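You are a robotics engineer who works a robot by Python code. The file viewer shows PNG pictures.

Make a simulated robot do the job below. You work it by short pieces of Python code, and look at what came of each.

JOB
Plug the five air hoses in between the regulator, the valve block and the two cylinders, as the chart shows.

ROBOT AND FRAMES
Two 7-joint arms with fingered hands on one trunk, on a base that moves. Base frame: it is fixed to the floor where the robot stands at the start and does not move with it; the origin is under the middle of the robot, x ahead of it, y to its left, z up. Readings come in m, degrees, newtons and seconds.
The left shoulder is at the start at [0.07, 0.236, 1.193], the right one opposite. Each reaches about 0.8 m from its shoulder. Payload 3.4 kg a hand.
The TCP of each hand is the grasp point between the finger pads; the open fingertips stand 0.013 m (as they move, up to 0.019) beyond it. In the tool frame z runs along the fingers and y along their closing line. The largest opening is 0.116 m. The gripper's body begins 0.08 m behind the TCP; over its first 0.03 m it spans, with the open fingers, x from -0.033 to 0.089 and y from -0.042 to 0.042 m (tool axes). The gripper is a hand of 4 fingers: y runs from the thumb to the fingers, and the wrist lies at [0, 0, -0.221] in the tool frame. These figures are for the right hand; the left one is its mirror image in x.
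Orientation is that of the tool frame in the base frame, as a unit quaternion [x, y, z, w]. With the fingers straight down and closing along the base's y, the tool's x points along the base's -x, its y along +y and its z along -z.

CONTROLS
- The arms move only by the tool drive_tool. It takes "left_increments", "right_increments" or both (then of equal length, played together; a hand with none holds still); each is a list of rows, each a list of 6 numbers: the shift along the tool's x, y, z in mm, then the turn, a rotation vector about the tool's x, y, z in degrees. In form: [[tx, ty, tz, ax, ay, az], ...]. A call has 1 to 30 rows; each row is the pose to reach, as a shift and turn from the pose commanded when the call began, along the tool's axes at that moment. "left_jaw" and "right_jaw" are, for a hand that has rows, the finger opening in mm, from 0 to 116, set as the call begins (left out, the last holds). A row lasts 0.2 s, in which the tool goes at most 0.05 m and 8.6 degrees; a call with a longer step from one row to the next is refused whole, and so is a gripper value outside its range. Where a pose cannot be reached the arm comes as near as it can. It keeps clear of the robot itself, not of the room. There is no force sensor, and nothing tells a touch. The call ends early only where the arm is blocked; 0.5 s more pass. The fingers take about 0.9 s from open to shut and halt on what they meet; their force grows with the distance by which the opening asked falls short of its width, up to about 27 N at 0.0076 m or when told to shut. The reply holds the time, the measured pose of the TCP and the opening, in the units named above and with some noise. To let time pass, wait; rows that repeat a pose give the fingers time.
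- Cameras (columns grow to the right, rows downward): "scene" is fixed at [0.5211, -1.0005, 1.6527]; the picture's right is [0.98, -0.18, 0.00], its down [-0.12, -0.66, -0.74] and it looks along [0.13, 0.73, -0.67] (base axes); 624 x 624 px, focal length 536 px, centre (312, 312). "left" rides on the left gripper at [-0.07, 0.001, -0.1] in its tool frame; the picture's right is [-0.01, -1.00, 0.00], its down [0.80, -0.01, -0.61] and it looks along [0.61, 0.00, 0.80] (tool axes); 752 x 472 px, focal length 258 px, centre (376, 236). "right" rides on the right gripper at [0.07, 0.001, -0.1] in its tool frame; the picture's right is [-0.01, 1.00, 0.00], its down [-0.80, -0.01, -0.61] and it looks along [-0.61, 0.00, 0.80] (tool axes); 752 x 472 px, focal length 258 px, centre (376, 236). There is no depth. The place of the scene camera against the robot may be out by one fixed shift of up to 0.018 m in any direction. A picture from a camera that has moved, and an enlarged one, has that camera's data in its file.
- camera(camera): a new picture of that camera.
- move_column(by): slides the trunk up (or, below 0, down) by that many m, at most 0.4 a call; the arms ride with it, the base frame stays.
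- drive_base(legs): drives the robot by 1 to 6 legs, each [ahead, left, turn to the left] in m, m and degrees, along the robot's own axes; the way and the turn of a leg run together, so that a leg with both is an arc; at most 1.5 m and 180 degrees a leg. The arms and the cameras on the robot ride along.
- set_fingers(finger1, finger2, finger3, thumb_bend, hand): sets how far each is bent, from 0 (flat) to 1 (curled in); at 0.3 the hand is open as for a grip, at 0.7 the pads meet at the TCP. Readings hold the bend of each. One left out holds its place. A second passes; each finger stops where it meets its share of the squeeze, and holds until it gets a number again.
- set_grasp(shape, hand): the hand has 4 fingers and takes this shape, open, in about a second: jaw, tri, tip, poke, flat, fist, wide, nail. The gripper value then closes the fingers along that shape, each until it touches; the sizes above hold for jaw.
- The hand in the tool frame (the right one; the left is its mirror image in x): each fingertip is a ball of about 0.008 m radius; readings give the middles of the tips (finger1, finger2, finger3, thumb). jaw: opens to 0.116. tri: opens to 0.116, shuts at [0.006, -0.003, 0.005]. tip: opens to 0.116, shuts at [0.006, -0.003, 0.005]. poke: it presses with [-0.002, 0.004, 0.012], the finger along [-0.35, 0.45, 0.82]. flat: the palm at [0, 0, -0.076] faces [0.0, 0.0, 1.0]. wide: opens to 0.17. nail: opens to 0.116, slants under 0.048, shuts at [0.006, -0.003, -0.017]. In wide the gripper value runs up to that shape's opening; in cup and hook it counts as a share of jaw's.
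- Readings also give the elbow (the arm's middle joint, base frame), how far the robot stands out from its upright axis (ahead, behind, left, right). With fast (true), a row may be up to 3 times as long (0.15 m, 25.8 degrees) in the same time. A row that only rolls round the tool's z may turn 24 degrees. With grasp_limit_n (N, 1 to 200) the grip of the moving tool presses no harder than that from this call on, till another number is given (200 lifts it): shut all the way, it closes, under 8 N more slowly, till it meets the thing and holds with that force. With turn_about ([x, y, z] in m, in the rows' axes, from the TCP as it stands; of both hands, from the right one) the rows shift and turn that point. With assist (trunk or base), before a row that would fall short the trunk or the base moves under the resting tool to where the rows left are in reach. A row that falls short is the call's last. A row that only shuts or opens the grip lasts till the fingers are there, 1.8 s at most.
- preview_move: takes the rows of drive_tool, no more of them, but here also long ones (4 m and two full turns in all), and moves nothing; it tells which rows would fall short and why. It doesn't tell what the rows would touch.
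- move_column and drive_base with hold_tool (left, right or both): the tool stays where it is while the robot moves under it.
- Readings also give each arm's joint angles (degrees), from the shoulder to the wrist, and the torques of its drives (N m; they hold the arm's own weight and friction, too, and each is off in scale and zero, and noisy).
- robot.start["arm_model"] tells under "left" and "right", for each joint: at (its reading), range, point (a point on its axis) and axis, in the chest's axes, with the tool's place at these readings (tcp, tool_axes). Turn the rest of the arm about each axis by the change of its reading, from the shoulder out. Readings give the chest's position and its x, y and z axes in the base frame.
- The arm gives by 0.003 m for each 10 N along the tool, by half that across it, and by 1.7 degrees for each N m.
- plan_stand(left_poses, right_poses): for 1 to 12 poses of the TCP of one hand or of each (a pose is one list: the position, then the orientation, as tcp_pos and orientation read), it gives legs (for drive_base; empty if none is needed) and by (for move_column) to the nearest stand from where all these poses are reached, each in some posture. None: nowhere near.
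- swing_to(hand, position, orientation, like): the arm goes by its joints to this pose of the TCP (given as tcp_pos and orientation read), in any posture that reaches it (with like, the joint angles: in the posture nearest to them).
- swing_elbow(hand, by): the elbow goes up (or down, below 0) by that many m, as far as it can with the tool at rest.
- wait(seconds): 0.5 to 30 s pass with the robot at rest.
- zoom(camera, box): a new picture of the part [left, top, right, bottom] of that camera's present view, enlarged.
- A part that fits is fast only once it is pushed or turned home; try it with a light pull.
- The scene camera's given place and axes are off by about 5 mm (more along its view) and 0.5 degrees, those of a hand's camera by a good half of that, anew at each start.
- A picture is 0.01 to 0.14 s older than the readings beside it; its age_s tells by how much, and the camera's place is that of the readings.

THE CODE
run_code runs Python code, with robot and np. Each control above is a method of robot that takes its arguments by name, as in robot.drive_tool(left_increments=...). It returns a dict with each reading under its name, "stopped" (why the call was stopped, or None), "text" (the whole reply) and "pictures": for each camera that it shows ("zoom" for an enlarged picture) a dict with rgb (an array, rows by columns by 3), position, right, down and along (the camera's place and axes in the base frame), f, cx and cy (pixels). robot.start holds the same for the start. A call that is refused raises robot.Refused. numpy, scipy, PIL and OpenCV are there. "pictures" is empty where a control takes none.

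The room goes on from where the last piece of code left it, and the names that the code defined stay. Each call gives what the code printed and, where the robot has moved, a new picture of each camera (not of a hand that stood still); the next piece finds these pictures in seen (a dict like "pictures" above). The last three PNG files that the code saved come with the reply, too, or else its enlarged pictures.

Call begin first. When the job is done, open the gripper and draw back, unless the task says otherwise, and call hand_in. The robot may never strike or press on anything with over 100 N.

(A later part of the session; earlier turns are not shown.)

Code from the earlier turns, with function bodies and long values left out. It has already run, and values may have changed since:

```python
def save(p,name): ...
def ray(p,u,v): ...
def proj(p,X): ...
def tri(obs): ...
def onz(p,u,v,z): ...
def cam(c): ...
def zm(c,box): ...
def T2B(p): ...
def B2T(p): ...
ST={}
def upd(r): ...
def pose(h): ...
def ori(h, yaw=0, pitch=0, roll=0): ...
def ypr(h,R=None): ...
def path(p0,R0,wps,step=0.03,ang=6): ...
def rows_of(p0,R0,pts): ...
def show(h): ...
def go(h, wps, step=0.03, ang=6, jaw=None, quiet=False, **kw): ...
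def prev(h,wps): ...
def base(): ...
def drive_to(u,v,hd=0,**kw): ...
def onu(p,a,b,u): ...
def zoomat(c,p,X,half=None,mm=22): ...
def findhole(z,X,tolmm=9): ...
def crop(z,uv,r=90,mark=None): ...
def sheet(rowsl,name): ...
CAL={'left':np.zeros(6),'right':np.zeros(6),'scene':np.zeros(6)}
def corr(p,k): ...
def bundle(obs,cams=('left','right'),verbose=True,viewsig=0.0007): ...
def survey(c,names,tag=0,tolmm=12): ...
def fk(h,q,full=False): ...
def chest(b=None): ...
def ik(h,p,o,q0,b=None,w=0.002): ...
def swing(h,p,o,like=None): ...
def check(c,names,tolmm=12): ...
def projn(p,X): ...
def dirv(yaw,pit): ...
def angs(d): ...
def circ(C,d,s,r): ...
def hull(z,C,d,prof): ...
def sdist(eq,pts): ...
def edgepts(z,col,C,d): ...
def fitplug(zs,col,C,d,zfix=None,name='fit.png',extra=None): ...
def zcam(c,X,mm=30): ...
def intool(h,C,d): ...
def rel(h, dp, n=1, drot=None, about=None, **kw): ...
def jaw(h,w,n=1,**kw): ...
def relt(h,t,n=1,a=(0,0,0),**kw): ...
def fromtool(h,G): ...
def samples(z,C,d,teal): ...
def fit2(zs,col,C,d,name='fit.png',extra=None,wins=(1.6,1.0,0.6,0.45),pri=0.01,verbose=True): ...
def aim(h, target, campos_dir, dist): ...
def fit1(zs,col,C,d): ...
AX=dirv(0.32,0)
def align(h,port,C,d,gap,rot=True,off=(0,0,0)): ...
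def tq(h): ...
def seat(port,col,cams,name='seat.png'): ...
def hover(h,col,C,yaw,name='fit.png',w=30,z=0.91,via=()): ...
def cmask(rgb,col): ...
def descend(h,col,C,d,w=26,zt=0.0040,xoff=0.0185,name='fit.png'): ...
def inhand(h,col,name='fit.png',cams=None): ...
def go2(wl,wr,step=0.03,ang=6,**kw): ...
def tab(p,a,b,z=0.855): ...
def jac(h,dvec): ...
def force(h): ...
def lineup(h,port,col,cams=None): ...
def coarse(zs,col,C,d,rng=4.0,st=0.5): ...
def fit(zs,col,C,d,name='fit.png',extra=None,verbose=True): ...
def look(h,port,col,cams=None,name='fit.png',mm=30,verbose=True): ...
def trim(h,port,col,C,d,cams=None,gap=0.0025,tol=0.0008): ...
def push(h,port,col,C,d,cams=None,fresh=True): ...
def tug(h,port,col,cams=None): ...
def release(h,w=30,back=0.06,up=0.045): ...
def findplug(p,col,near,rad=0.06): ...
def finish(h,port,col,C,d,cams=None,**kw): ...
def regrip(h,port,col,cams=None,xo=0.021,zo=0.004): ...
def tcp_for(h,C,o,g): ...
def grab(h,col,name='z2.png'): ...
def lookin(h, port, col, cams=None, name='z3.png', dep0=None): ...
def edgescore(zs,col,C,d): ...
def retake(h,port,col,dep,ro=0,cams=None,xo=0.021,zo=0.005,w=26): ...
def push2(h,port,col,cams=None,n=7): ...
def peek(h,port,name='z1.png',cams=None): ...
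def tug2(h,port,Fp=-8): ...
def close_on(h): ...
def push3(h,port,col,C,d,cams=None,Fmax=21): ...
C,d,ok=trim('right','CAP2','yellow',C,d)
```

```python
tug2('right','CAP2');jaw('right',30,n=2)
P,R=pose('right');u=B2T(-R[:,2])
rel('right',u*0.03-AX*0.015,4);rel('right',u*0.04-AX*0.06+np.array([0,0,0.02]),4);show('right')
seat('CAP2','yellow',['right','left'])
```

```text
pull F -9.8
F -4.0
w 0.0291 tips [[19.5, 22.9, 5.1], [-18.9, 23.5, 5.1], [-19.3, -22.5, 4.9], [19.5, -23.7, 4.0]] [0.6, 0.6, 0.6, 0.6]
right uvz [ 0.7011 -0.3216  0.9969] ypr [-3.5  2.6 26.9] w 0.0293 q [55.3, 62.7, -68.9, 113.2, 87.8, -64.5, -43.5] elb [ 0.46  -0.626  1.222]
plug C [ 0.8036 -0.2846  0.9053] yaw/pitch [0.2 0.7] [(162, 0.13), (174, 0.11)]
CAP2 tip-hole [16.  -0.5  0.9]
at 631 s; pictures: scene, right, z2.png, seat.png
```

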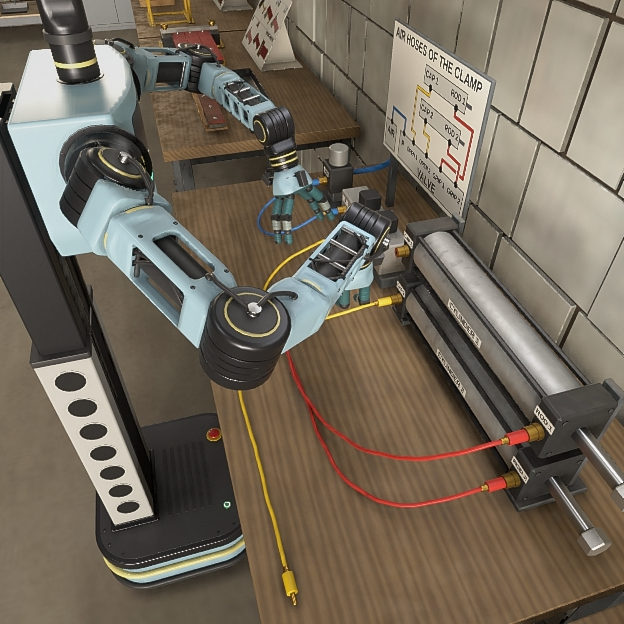

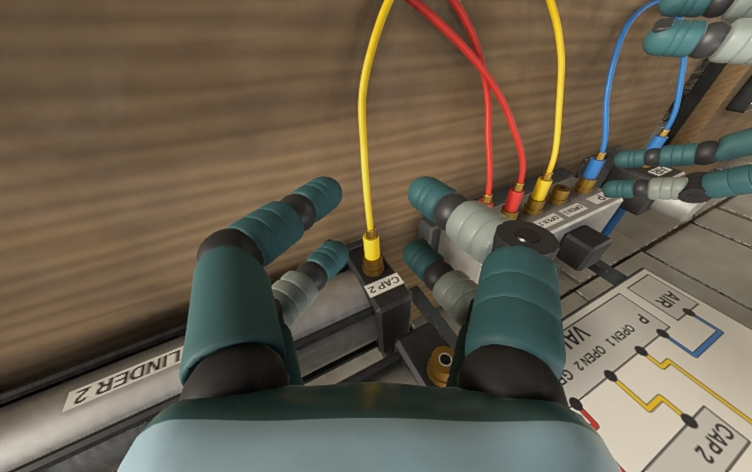

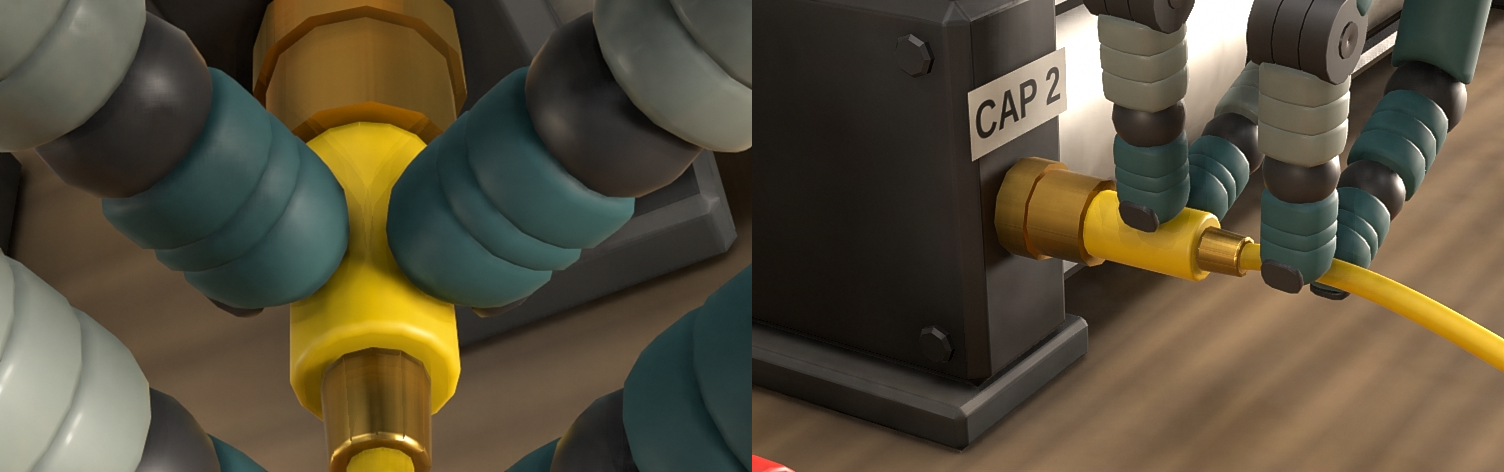

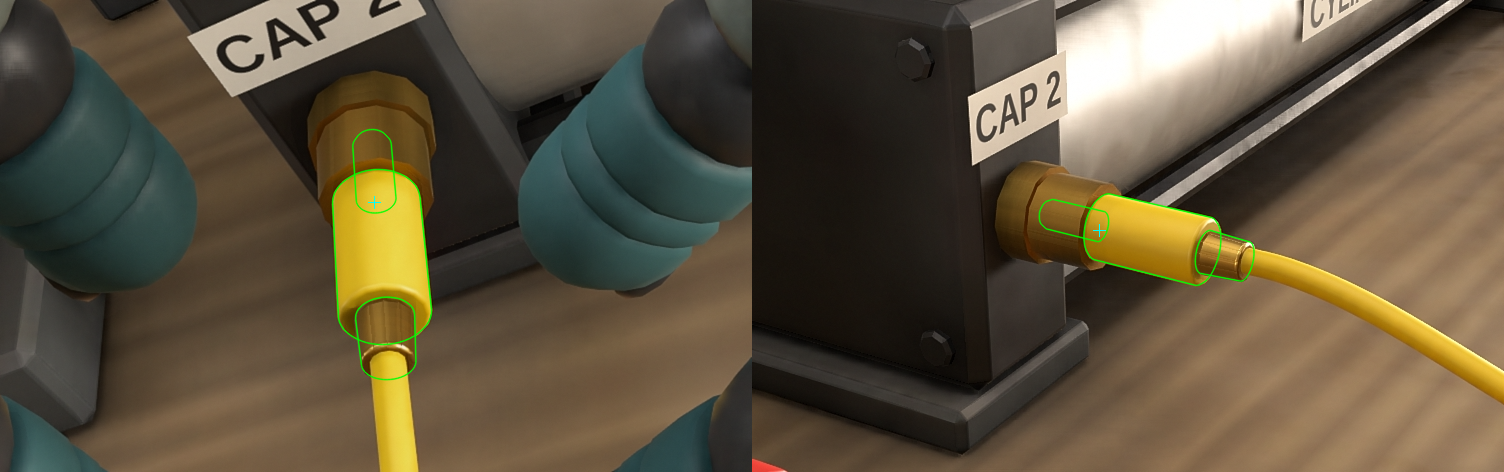

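```python
go('right',[((0.63,-0.40,1.08),(-20,0,0))])
go('left',[((0.63,0.05,1.08),(10,0,0))],jaw=30)
drive_to(0.10,-0.46,0);show('left');show('right')
go2(((0.467,-0.19,0.98),(90,0,0)),((0.47,-0.73,0.98),(-90,0,0)))
pl=corr(cam('left'),CAL['left']);pr=corr(cam('right'),CAL['right'])
CL=findplug(pl,'yellow',(0.467,-0.158),0.05);CR=findplug(pr,'yellow',(0.47,-0.764));print(CL,CR)
CL,dL=hover('left','yellow',CL,90,name='z1.png');CR,dR=hover('right','yellow',CR,-90,name='z2.png')
```

```text
right uvz [ 0.6325 -0.4007  1.0805] ypr [-19.6  -0.2   0.4] w 0.0294 q [71.0, 69.6, -68.4, 129.7, 87.3, -96.6, -11.9] elb [ 0.449 -0.643  1.27 ]
left uvz [0.6296 0.0521 1.0817] ypr [ 9.7 -0.2  0. ] w 0.03 q [79.3, 65.6, -77.8, 130.4, 88.2, -94.6, -15.7] elb [0.47  0.315 1.278]
base [ 0.108 -0.465 -0.1  ]
left uvz [ 0.4747 -0.2517  1.0801] ypr [ 9.8 -0.3  0. ] w 0.03 q [79.3, 65.4, -77.8, 130.3, 88.2, -94.7, -15.8] elb [0.315 0.004 1.277]
right uvz [ 0.4776 -0.7038  1.0824] ypr [-19.4  -0.2   0.1] w 0.0294 q [70.9, 69.4, -68.6, 129.4, 87.2, -96.7, -11.9] elb [ 0.292 -0.948  1.27 ]
left uvz [ 0.4651 -0.1915  0.9808] ypr [90.1 -0.3 -0.2] w 0.03 q [63.5, 76.6, -81.7, 128.3, 74.2, -79.9, 52.9] elb [0.262 0.029 1.263]
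right uvz [ 0.4715 -0.7349  0.9806] ypr [-90.    0.1   0.1] w 0.0294 q [56.1, 73.3, -73.2, 127.0, 72.8, -83.1, 53.2] elb [ 0.267 -0.956  1.247]
[ 0.4659 -0.1567  0.86  ] [ 0.4689 -0.7621  0.86  ]
left uvz [ 0.4658 -0.1748  0.9086] ypr [90.   0.2 -0.1] w 0.03 q [59.6, 74.3, -89.8, 120.8, 66.7, -69.9, 51.0] elb [0.268 0.025 1.248]
plug C [ 0.4669 -0.1601  0.8599] yaw/pitch [89.1 -1.4] [(212, 0.16, 0.81)]
plug C [ 0.4669 -0.16    0.8599] yaw/pitch [89.1 -1.5] [(244, 0.16, 0.87)]
right uvz [ 0.4668 -0.7429  0.9097] ypr [-90.    0.2  -0. ] w 0.0294 q [49.8, 70.9, -79.3, 120.5, 64.3, -73.4, 52.0] elb [ 0.267 -0.952  1.231]
plug C [ 0.4695 -0.76    0.8599] yaw/pitch [-89.7  -1.1] [(209, 0.07, 0.99)]
plug C [ 0.4695 -0.7601  0.8599] yaw/pitch [-89.8  -1. ] [(242, 0.07, 0.99)]
at 644 s; pictures: scene, right, left, z1.png, z2.png
```

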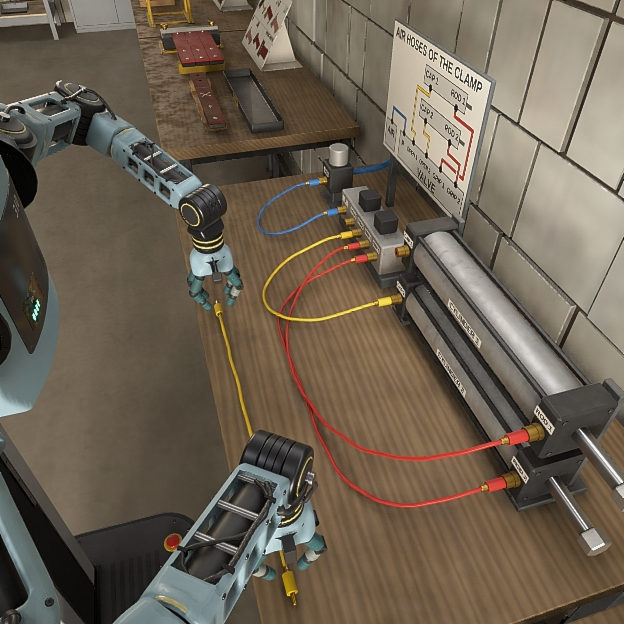

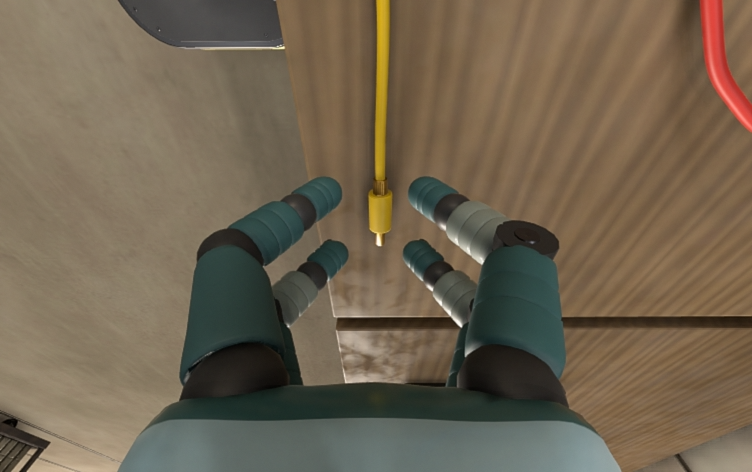

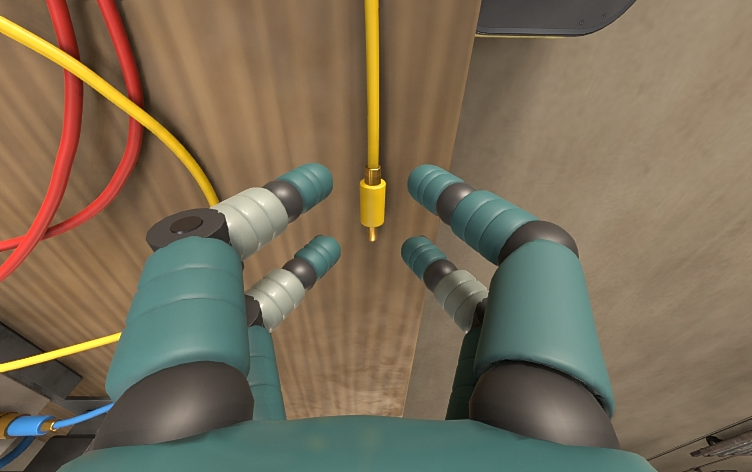

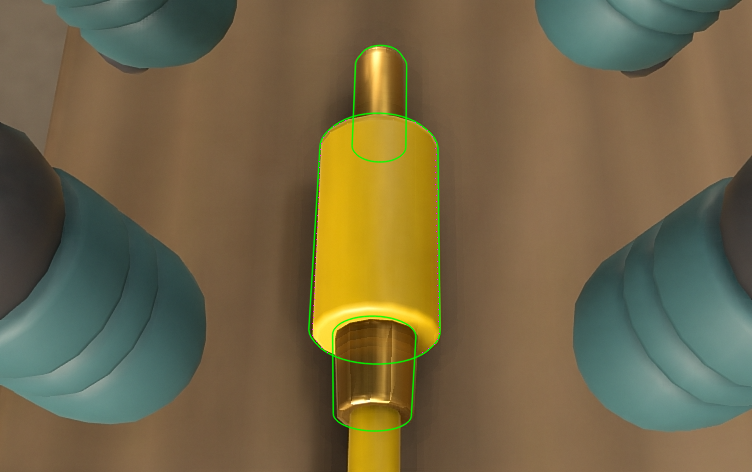

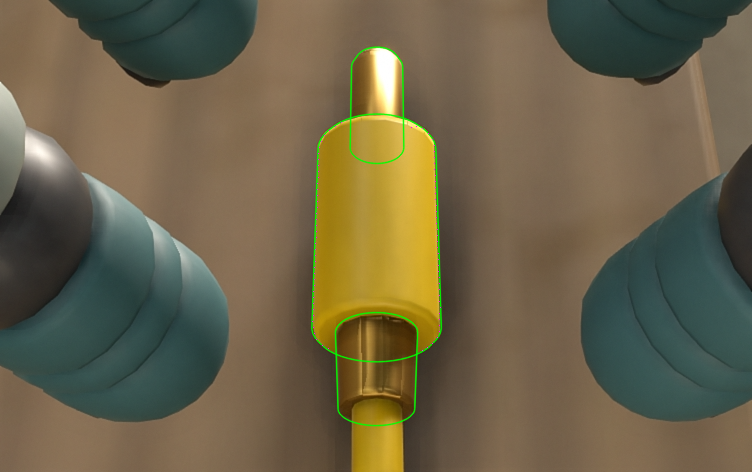

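```python
print(CL,dL,CR,dR)
print(base())
print(B2T(ST['left_tcp_pos']),B2T(ST['right_tcp_pos']))
from PIL import Image
for c in ['scene','left','right']:
    p=robot.camera(camera=c)['pictures'][c]
    Image.fromarray(p['rgb']).save(f'/tmp/v_{c}.png')
```

```text
[ 0.4669 -0.16    0.8599] [ 0.0155  0.9995 -0.0264] [ 0.4695 -0.7601  0.8599] [ 0.0037 -0.9998 -0.0177]
[ 0.1075 -0.4647 -0.1   ]
[ 0.4657 -0.1751  0.9086] [ 0.4668 -0.7429  0.9097]
at 644 s; pictures: v_scene.png, v_left.png, v_right.png
```

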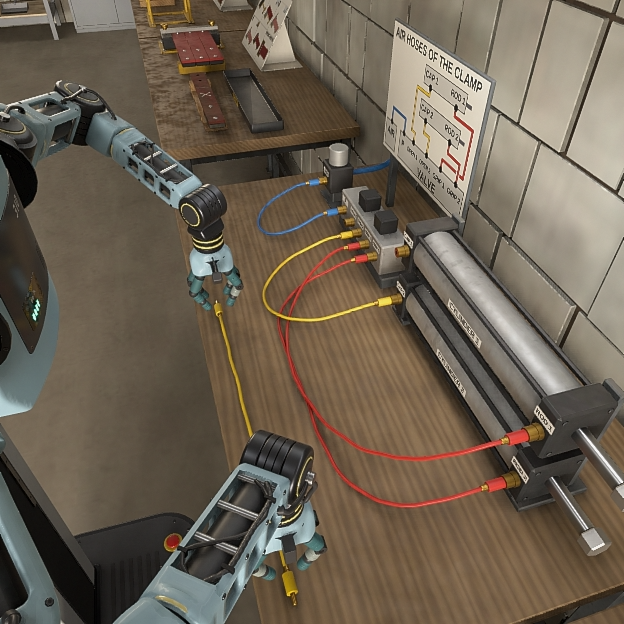

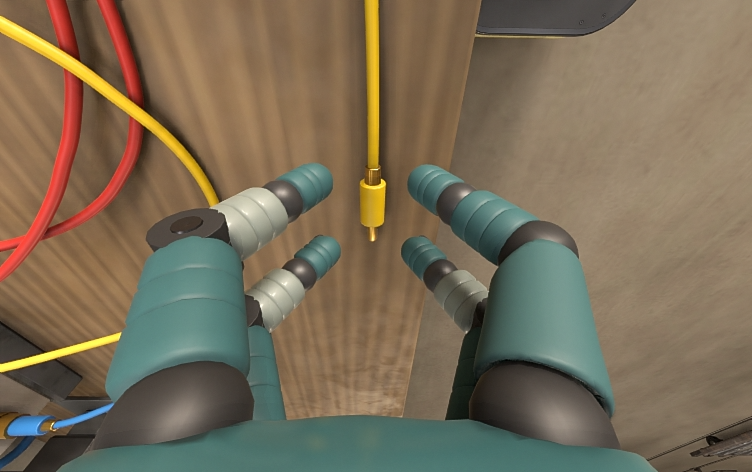

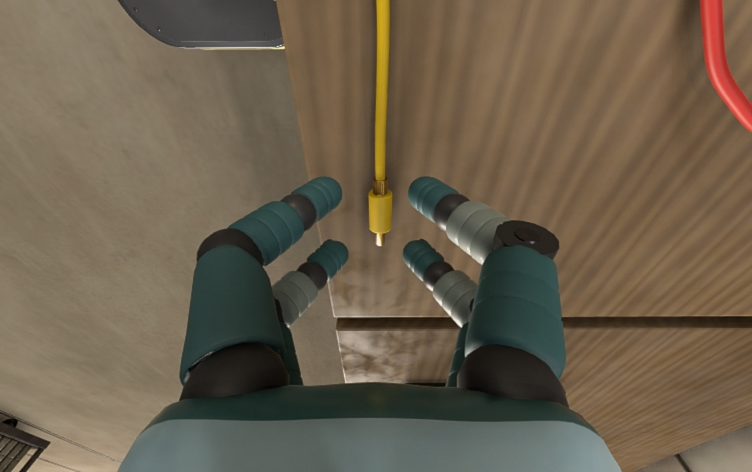

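```python
CR,dR=descend('right','yellow',CR,dR,w=26,xoff=0.0195,name=None);close_on('right')
CL,dL=descend('left','yellow',CL,dL,w=26,xoff=0.0195,name=None);close_on('left')
a=B2T(ST['left_tcp_pos']);b=B2T(ST['right_tcp_pos'])
go2(((a[0],a[1]-0.004,0.90),(90,0,0)),((b[0],b[1]+0.004,0.90),(-90,0,0)),step=0.008); inhand('left','yellow',name='z1.png');inhand('right','yellow',name='z2.png')
```

```text
plug C [ 0.4685 -0.7653  0.8538] yaw/pitch [-85.5  34.3] [(353, 0.8, 0.37)]
  in tool [-25.9  -2.8  19.3] [-0.804  0.064 -0.591] tcp z 0.8734
plug C [ 0.4703 -0.7626  0.8588] yaw/pitch [-89.6  -0.9] [(309, 0.07, 0.74)]
  in tool [-20.9   2.    5.4] [-1.     0.005  0.002] tcp z 0.8646
   tq [5.6, 5.29, 2.75, 0.16, -0.11, 0.05, -0.03] tcp [ 0.4688 -0.7418  0.8645] w 0.0263
w 0.0056 tips [[18.5, 8.9, 5.2], [-18.7, 12.8, 3.5], [-19.2, -14.9, 3.7], [19.2, -11.0, 5.0]] [0.69, 0.67, 0.65, 0.69]
w 0.0049 tips [[18.5, 8.9, 5.2], [-18.8, 12.4, 4.5], [-18.9, -13.6, 4.0], [19.2, -11.0, 5.0]] [0.7, 0.68, 0.67, 0.69]
plug C [ 0.4668 -0.1588  0.8561] yaw/pitch [89.9  3.2] [(229, 0.06, 0.99)]
  in tool [20.7  0.2 16.1] [ 1.    -0.008  0.012] tcp z 0.873
plug C [ 0.4672 -0.1579  0.8583] yaw/pitch [89.4  0.2] [(233, 0.07, 1.0)]
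  in tool [21.7  0.3  5.7] [ 1.    -0.009  0.01 ] tcp z 0.8642
   tq [4.59, 4.02, 2.66, 2.2, 0.19, -0.09, 0.22] tcp [ 0.4666 -0.1799  0.8642] w 0.0257
w 0.001 tips [[-19.7, 11.1, 5.9], [19.5, 14.4, 5.6], [19.0, -13.5, 5.3], [-18.8, -7.4, 5.5]] [0.68, 0.66, 0.67, 0.7]
w 0.0012 tips [[-18.7, 10.4, 5.4], [18.4, 13.0, 4.2], [19.2, -12.6, 3.4], [-18.8, -7.4, 5.5]] [0.69, 0.67, 0.68, 0.7]
left uvz [ 0.4685 -0.1851  0.8973] ypr [90.   0.1  0.1] w 0.0012 q [57.2, 71.2, -89.5, 118.5, 64.9, -68.9, 52.2] elb [0.275 0.018 1.239]
right uvz [ 0.4677 -0.7364  0.8946] ypr [-90.    0.2  -0.2] w 0.0047 q [47.9, 68.5, -79.1, 118.1, 62.6, -72.6, 52.3] elb [ 0.272 -0.947  1.222]
plug C [ 0.4692 -0.1626  0.8902] yaw/pitch [90.7  2.7] [(136, 0.05)]
  grip [22.4  0.7  7.1] [ 0.999 -0.012 -0.046] tips [[-18.7, 10.4, 5.4], [18.4, 13.0, 4.2], [19.2, -12.6, 3.4], [-18.8, -7.4, 5.5]]
plug C [ 0.4682 -0.7583  0.8894] yaw/pitch [-90.9   0.6] [(142, 0.06)]
  grip [-21.9   0.5   5.2] [-1.    -0.016 -0.009] tips [[18.5, 8.9, 5.2], [-18.8, 12.4, 4.5], [-18.9, -13.6, 4.0], [19.2, -11.0, 5.0]]
at 658 s; pictures: scene, right, left, z1.png, z2.png
```

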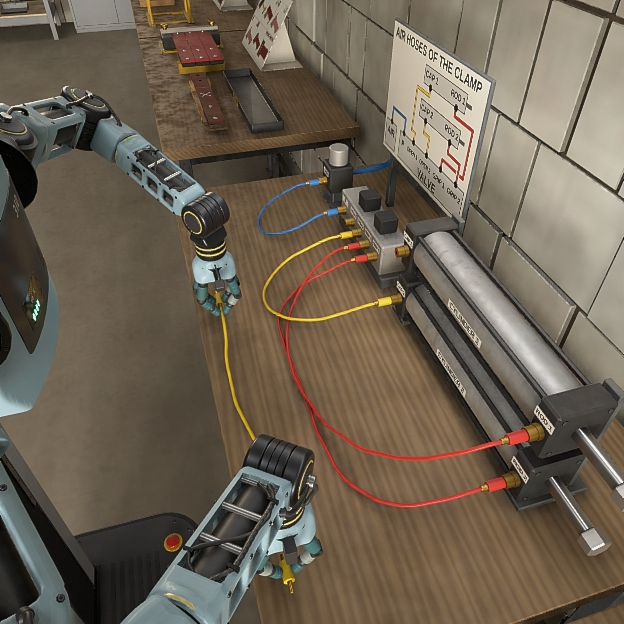

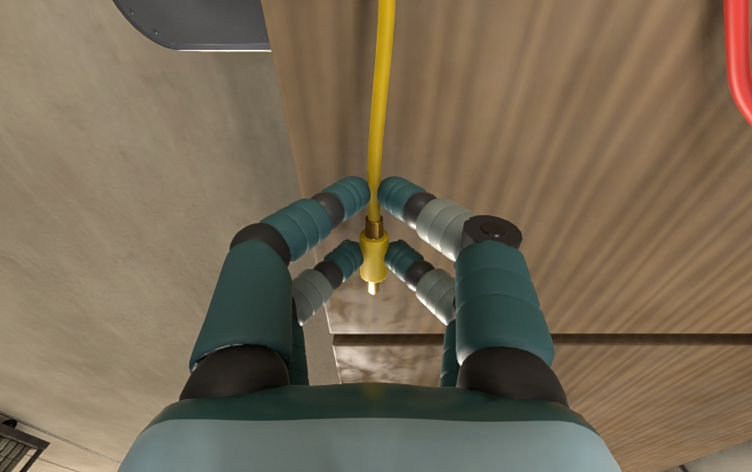

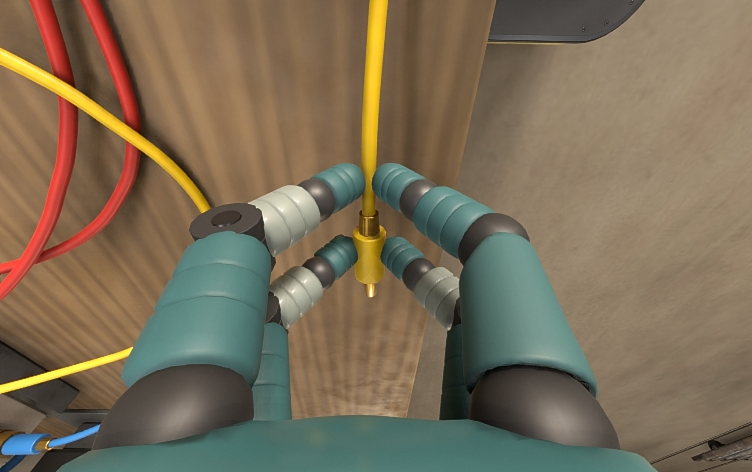

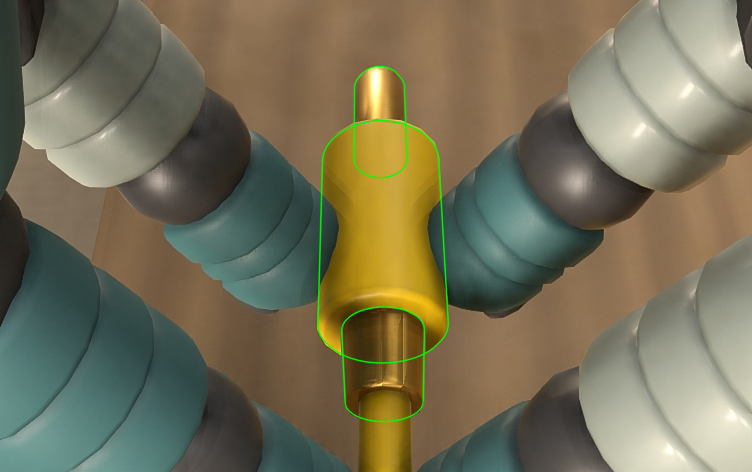

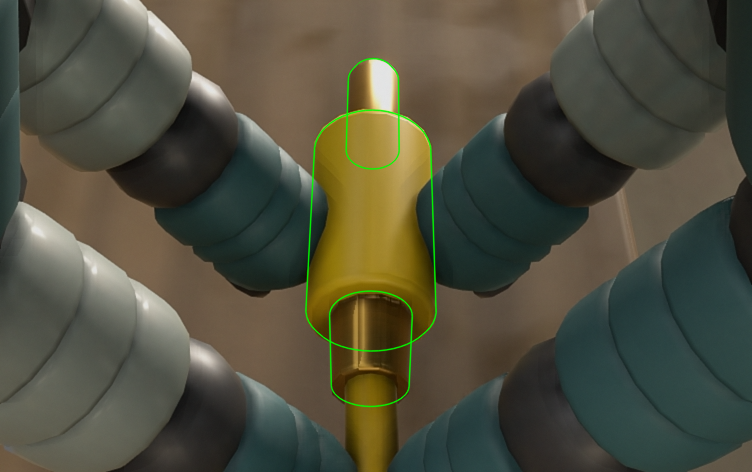

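```python
a=B2T(ST['left_tcp_pos']);b=B2T(ST['right_tcp_pos'])
bu,bv,_=base()
go2(((a[0],a[1]-0.004,0.98),(90,0,0)),((b[0],b[1]+0.004,0.98),(-90,0,0)),step=0.015)
go2(((bu+0.39,bv+0.23,1.06),(55,0,0)),((bu+0.39,bv-0.23,1.06),(-55,0,0)),step=0.015,ang=4)
go2(((bu+0.41,bv+0.14,1.08),(0,0,0)),((bu+0.41,bv-0.14,1.08),(0,0,0)),step=0.015,ang=4)
inhand('left','yellow',name=None);inhand('right','yellow',name=None)
```

```text
left uvz [ 0.4676 -0.1874  0.9792] ypr [90.  -0.  -0.3] w 0.0012 q [63.3, 77.0, -82.4, 127.7, 73.5, -78.8, 52.1] elb [0.259 0.029 1.266]
right uvz [ 0.4691 -0.7344  0.979 ] ypr [-89.9   0.2  -0. ] w 0.0046 q [54.2, 73.1, -72.1, 127.0, 71.9, -82.9, 53.3] elb [ 0.266 -0.957  1.25 ]
left uvz [ 0.4962 -0.2351  1.06  ] ypr [54.9  0.1 -0.1] w 0.0011 q [77.8, 66.5, -79.4, 125.3, 85.5, -92.2, 23.4] elb [0.309 0.006 1.273]
right uvz [ 0.4955 -0.6949  1.0606] ypr [-55.4   0.1   0. ] w 0.0046 q [69.1, 64.5, -70.0, 125.3, 83.1, -95.9, 24.0] elb [ 0.311 -0.94   1.253]
left uvz [ 0.5189 -0.3228  1.0803] ypr [ 0.2 -0.2  0.1] w 0.0011 q [80.3, 46.7, -78.9, 117.0, 85.8, -96.7, -20.4] elb [ 0.382 -0.054  1.266]
right uvz [ 0.519  -0.6057  1.0801] ypr [-0.   0.2  0.1] w 0.0048 q [74.5, 44.7, -72.4, 116.5, 82.7, -100.5, -20.7] elb [ 0.382 -0.878  1.251]
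plug C [ 0.5393 -0.3252  1.0727] yaw/pitch [ 0.5 -0.1] [(135, 0.06)]
  grip [20.4  2.5  7.5] [ 1.    -0.004 -0.002] tips [[-18.7, 10.4, 5.4], [18.4, 13.0, 4.2], [18.2, -10.9, 3.9], [-18.8, -7.4, 5.5]]
plug C [ 0.5396 -0.6074  1.0747] yaw/pitch [-0.5 -1.8] [(131, 0.07)]
  grip [-20.6  -1.7   5.5] [-0.999 -0.008  0.035] tips [[18.5, 8.9, 5.2], [-18.7, 10.6, 4.4], [-18.9, -13.6, 4.0], [19.2, -11.0, 5.0]]
at 665 s; pictures: scene, right, left, 1425_zoom.png, 1427_zoom.png
```

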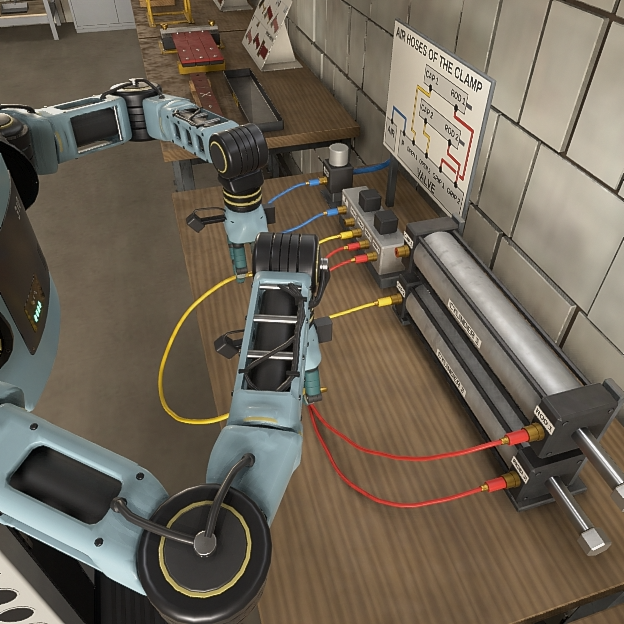

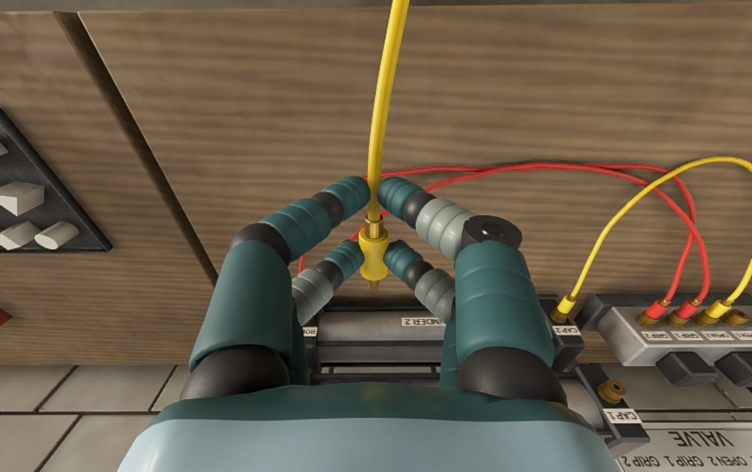

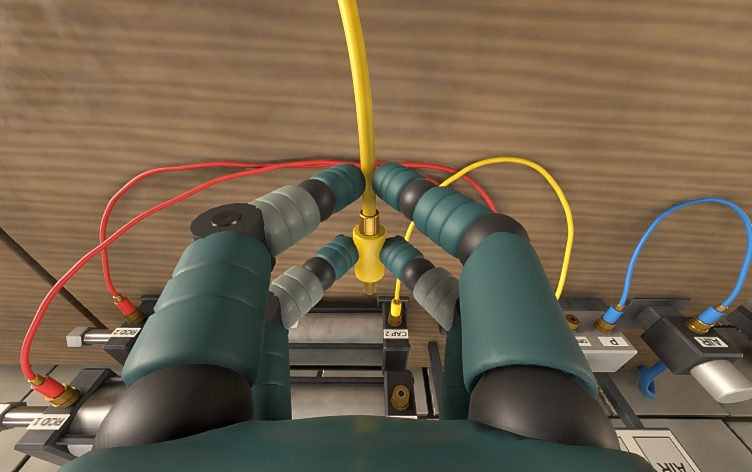

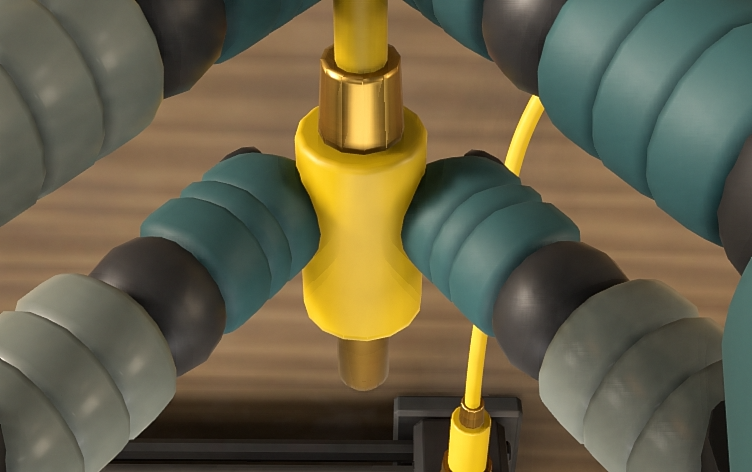

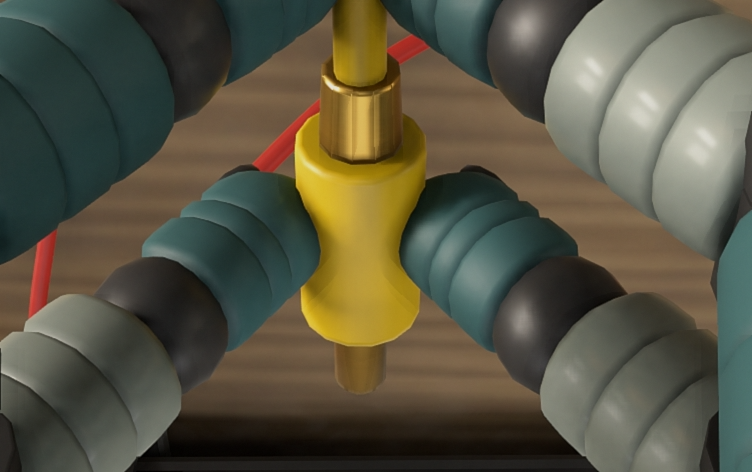

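```python
drive_to(0.26,-0.13,base()[2]);print(base())
go2(((0.73,0.008,1.03),(0,0,0)),((0.712,-0.24,1.03),(4,0,0)),step=0.015,ang=4)
```

```text
base [ 0.25  -0.128  0.4  ]
[ 0.2502 -0.128   0.4   ]
left uvz [0.7301 0.0113 1.0299] ypr [ 0.1 -0.1 -0.1] w 0.0011 q [76.8, 38.6, -81.7, 98.7, 79.9, -91.3, -30.9] elb [0.546 0.254 1.249]
right uvz [ 0.7128 -0.2395  1.0297] ypr [ 4.1  0.1 -0. ] w 0.0048 q [71.8, 35.5, -76.9, 101.8, 75.7, -95.2, -29.8] elb [ 0.552 -0.499  1.231]
at 670 s; pictures: scene, right, left
```

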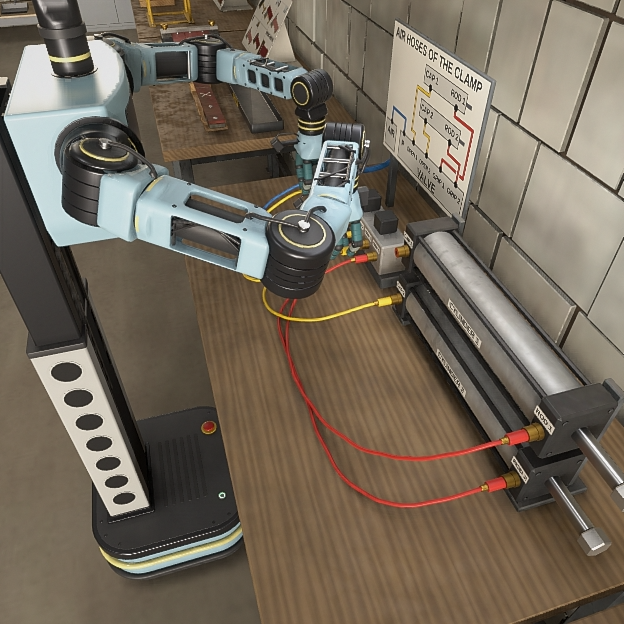

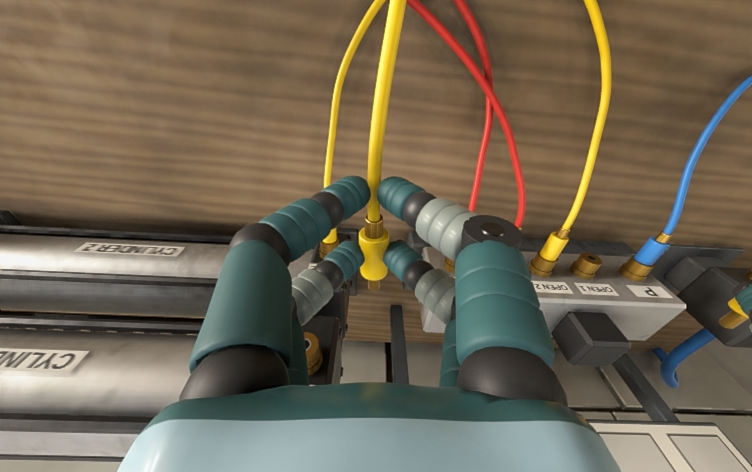

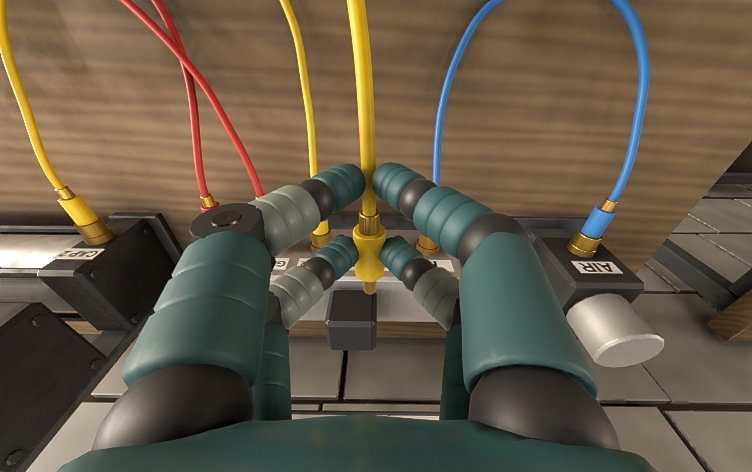

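```python
go2(((0.735,0.008,0.924),(0,0,0)),((0.712,-0.222,0.94),(8,0,0)),step=0.012,ang=4)
inhand('left','yellow',name=None)
C,d=lineup('left','OPEN1','yellow')
C,d,ok=trim('left','OPEN1','yellow',C,d);print(ok)
```

```text
left uvz [0.7349 0.0087 0.9239] ypr [ 0.2 -0.2 -0.1] w 0.0011 q [68.2, 34.5, -88.1, 89.5, 72.0, -79.3, -33.8] elb [0.543 0.241 1.21 ]
right uvz [ 0.7124 -0.2213  0.9386] ypr [ 7.7 -0.4 -0.2] w 0.0048 q [64.4, 30.6, -82.4, 94.4, 67.6, -86.2, -34.2] elb [ 0.55  -0.479  1.197]
plug C [0.7562 0.0076 0.9161] yaw/pitch [ 0.6 -0.4] [(135, 0.06)]
  grip [21.3  1.1  7.7] [ 1.    -0.007  0.003] tips [[-18.7, 10.4, 5.4], [18.4, 13.0, 4.2], [18.2, -10.9, 3.9], [-18.8, -7.4, 5.5]]
   left shift [ 0.3 -0.2  0.4]   right shift [-0.   0.   0.1]plug C [0.7574 0.0074 0.9157] yaw/pitch [ 0.7 -0.1] [(96, 0.08), (115, 0.04)]
  tip-hole mm [-28.5  -0.2  -0.3] ang [ 0.7 -0.1] grip [22.5  1.3  8.1] [ 1.    -0.008 -0.003]
  tip-hole mm [-25.4  -0.8  -0. ] ang [ 0.7 -0.1] grip [21.8  2.3  8.2] [ 1.    -0.008 -0.   ]
   left shift [-0.1  1.5  0.1]   right shift [ 0.1 -0.1  0. ]plug C [0.7744 0.0063 0.9169] yaw/pitch [ 0.4 -0.3] [(114, 0.08), (127, 0.07)]
  tip-hole mm [-11.5  -1.5   0.8] ang [ 0.4 -0.3] grip [22.2  2.   6.7] [ 1.    -0.005  0.001]
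   left shift [0.4 0.3 0.5]   right shift [0.  0.  0.1]plug C [0.7751 0.0077 0.9162] yaw/pitch [ 0.7 -0.4] [(110, 0.04), (127, 0.07)]
  tip-hole mm [-10.9   0.    0. ] ang [ 0.7 -0.4] grip [21.8  2.   7.4] [ 1.    -0.008  0.005]
   right shift [0.  0.  0.1]plug C [0.7828 0.0068 0.9151] yaw/pitch [ 0.5 -0.5] [(119, 0.07), (113, 0.09)]
  tip-hole mm [-3.2 -0.8 -1.1] ang [ 0.5 -0.5] grip [21.8  1.2  8. ] [ 1.    -0.005  0.005]
left uvz [0.761  0.008  0.9232] ypr [ 0.2 -0.2 -0.1] w 0.0011 q [68.7, 30.9, -87.2, 81.9, 73.0, -79.3, -38.1] elb [0.552 0.226 1.211]
  tip-hole mm [-3.1 -0.4  0.9] ang [ 0.5 -0.4] grip [21.8  1.7  6.9] [ 1.    -0.004  0.004]
  tip-hole mm [-3.1 -0.3  0.9] ang [ 0.6 -0.4] grip [20.8  2.6  6.6] [ 1.    -0.007  0.006]
  tip-hole mm [-2.2  1.5 -0.5] ang [ 0.5 -0.6] grip [20.7  2.4  8.2] [ 1.    -0.005  0.008]
  tip-hole mm [-1.4 -0.1  0.5] ang [ 0.6 -0.4] grip [22.5  2.7  8.3] [ 1.    -0.008  0.005]
True
at 678 s; pictures: scene, right, left, z2.png, z3.png, z1.png
```

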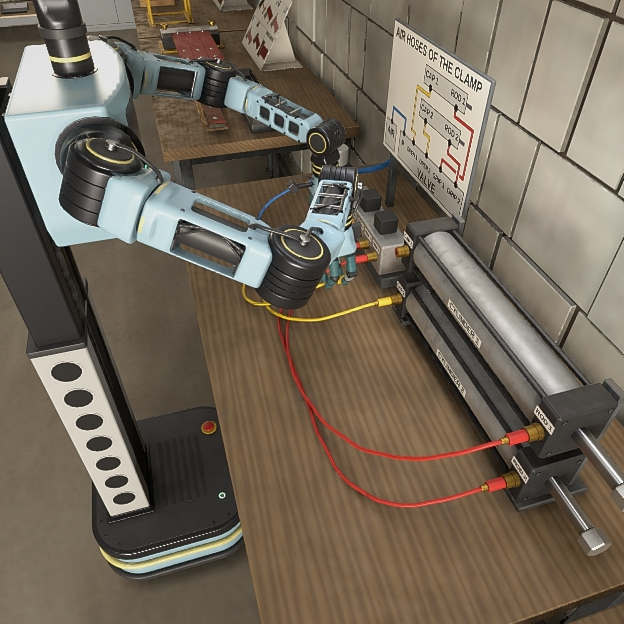

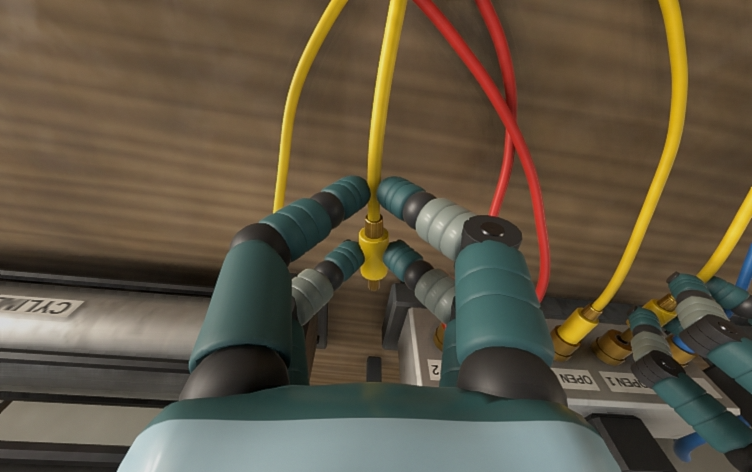

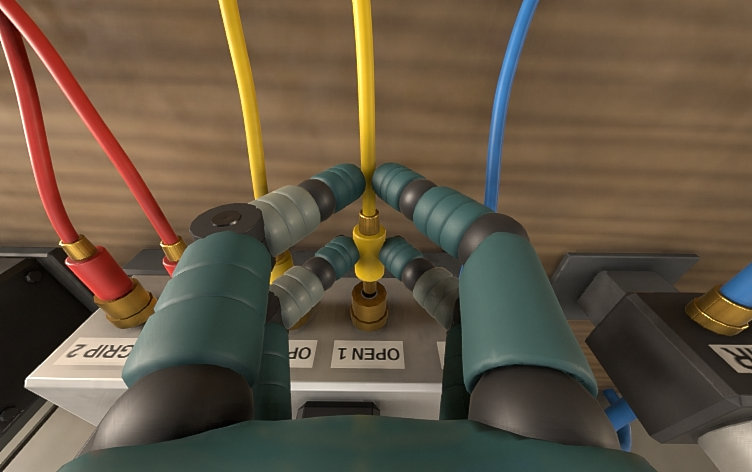

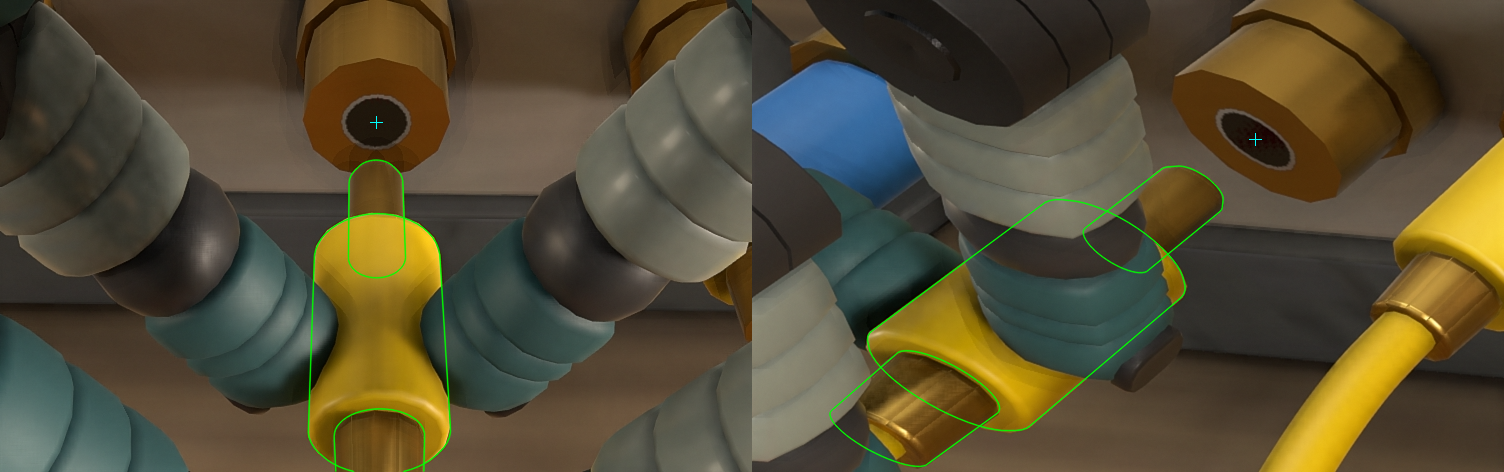

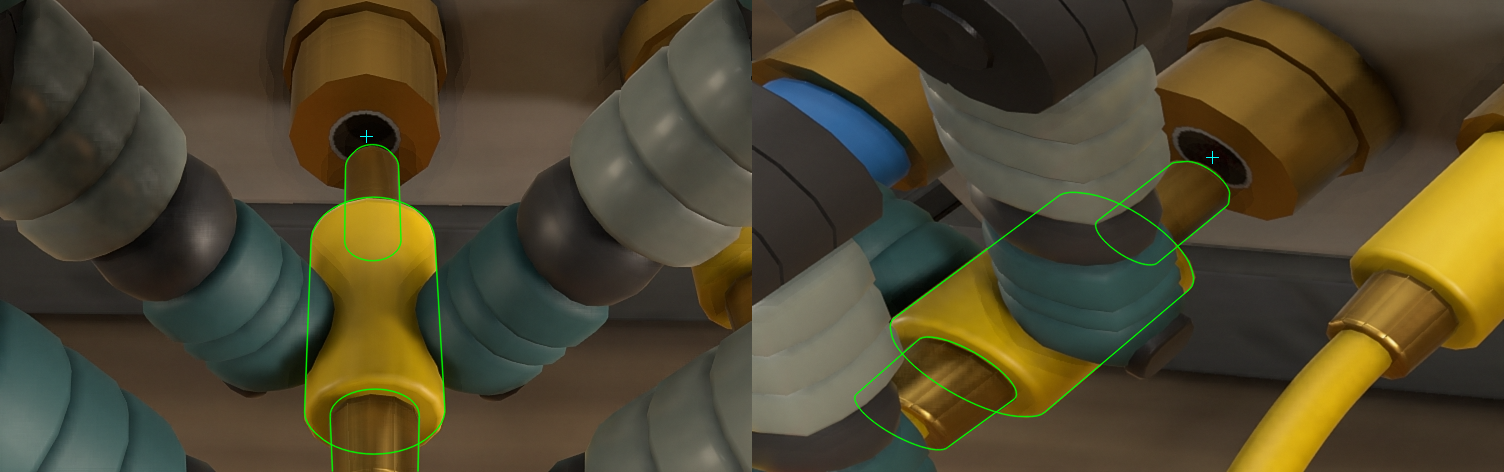

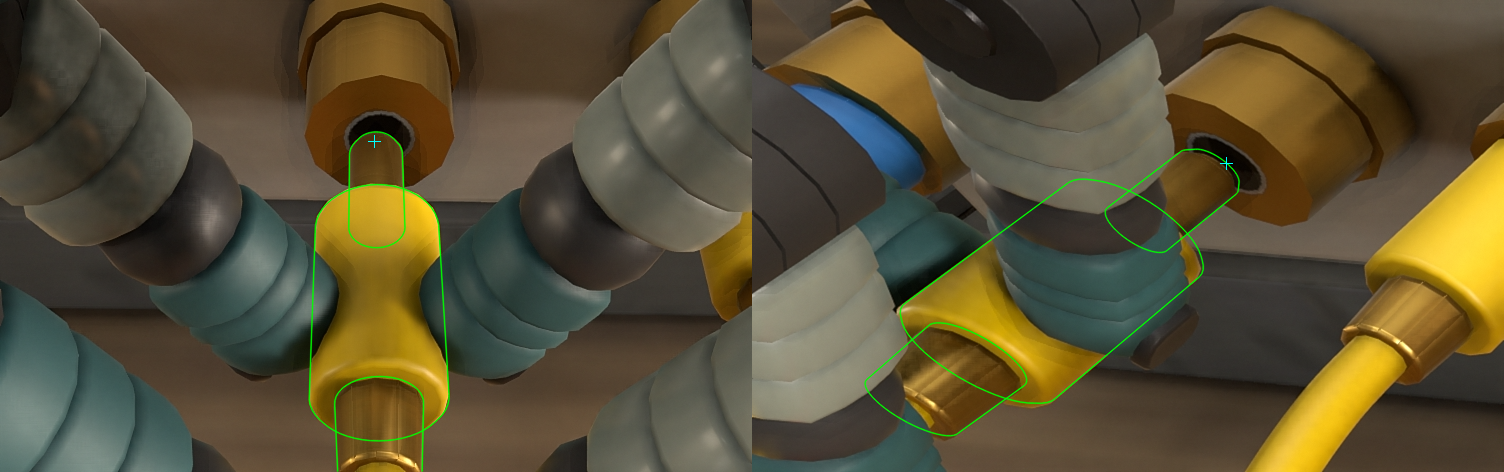

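```python
push3('left','OPEN1','yellow',C,d)
```

```text
F 0.4  tip-hole mm [ 2.3 -0.9  0.2] ang [ 0.6 -0.6] grip [21.6  0.9  7.8] [ 1.    -0.006  0.008]
step 5 F 6.5 hand advance 6.6
step 5 F 6.5 hand advance 10.7
step 3 F 10.7 hand advance 13.2
step 3 F 14.6 hand advance 13.6
step 3 F 12.7 hand advance 18.6
step 3 F 17.7 hand advance 18.0
at 683 s; pictures: scene, left, z2.png, z3.png
```

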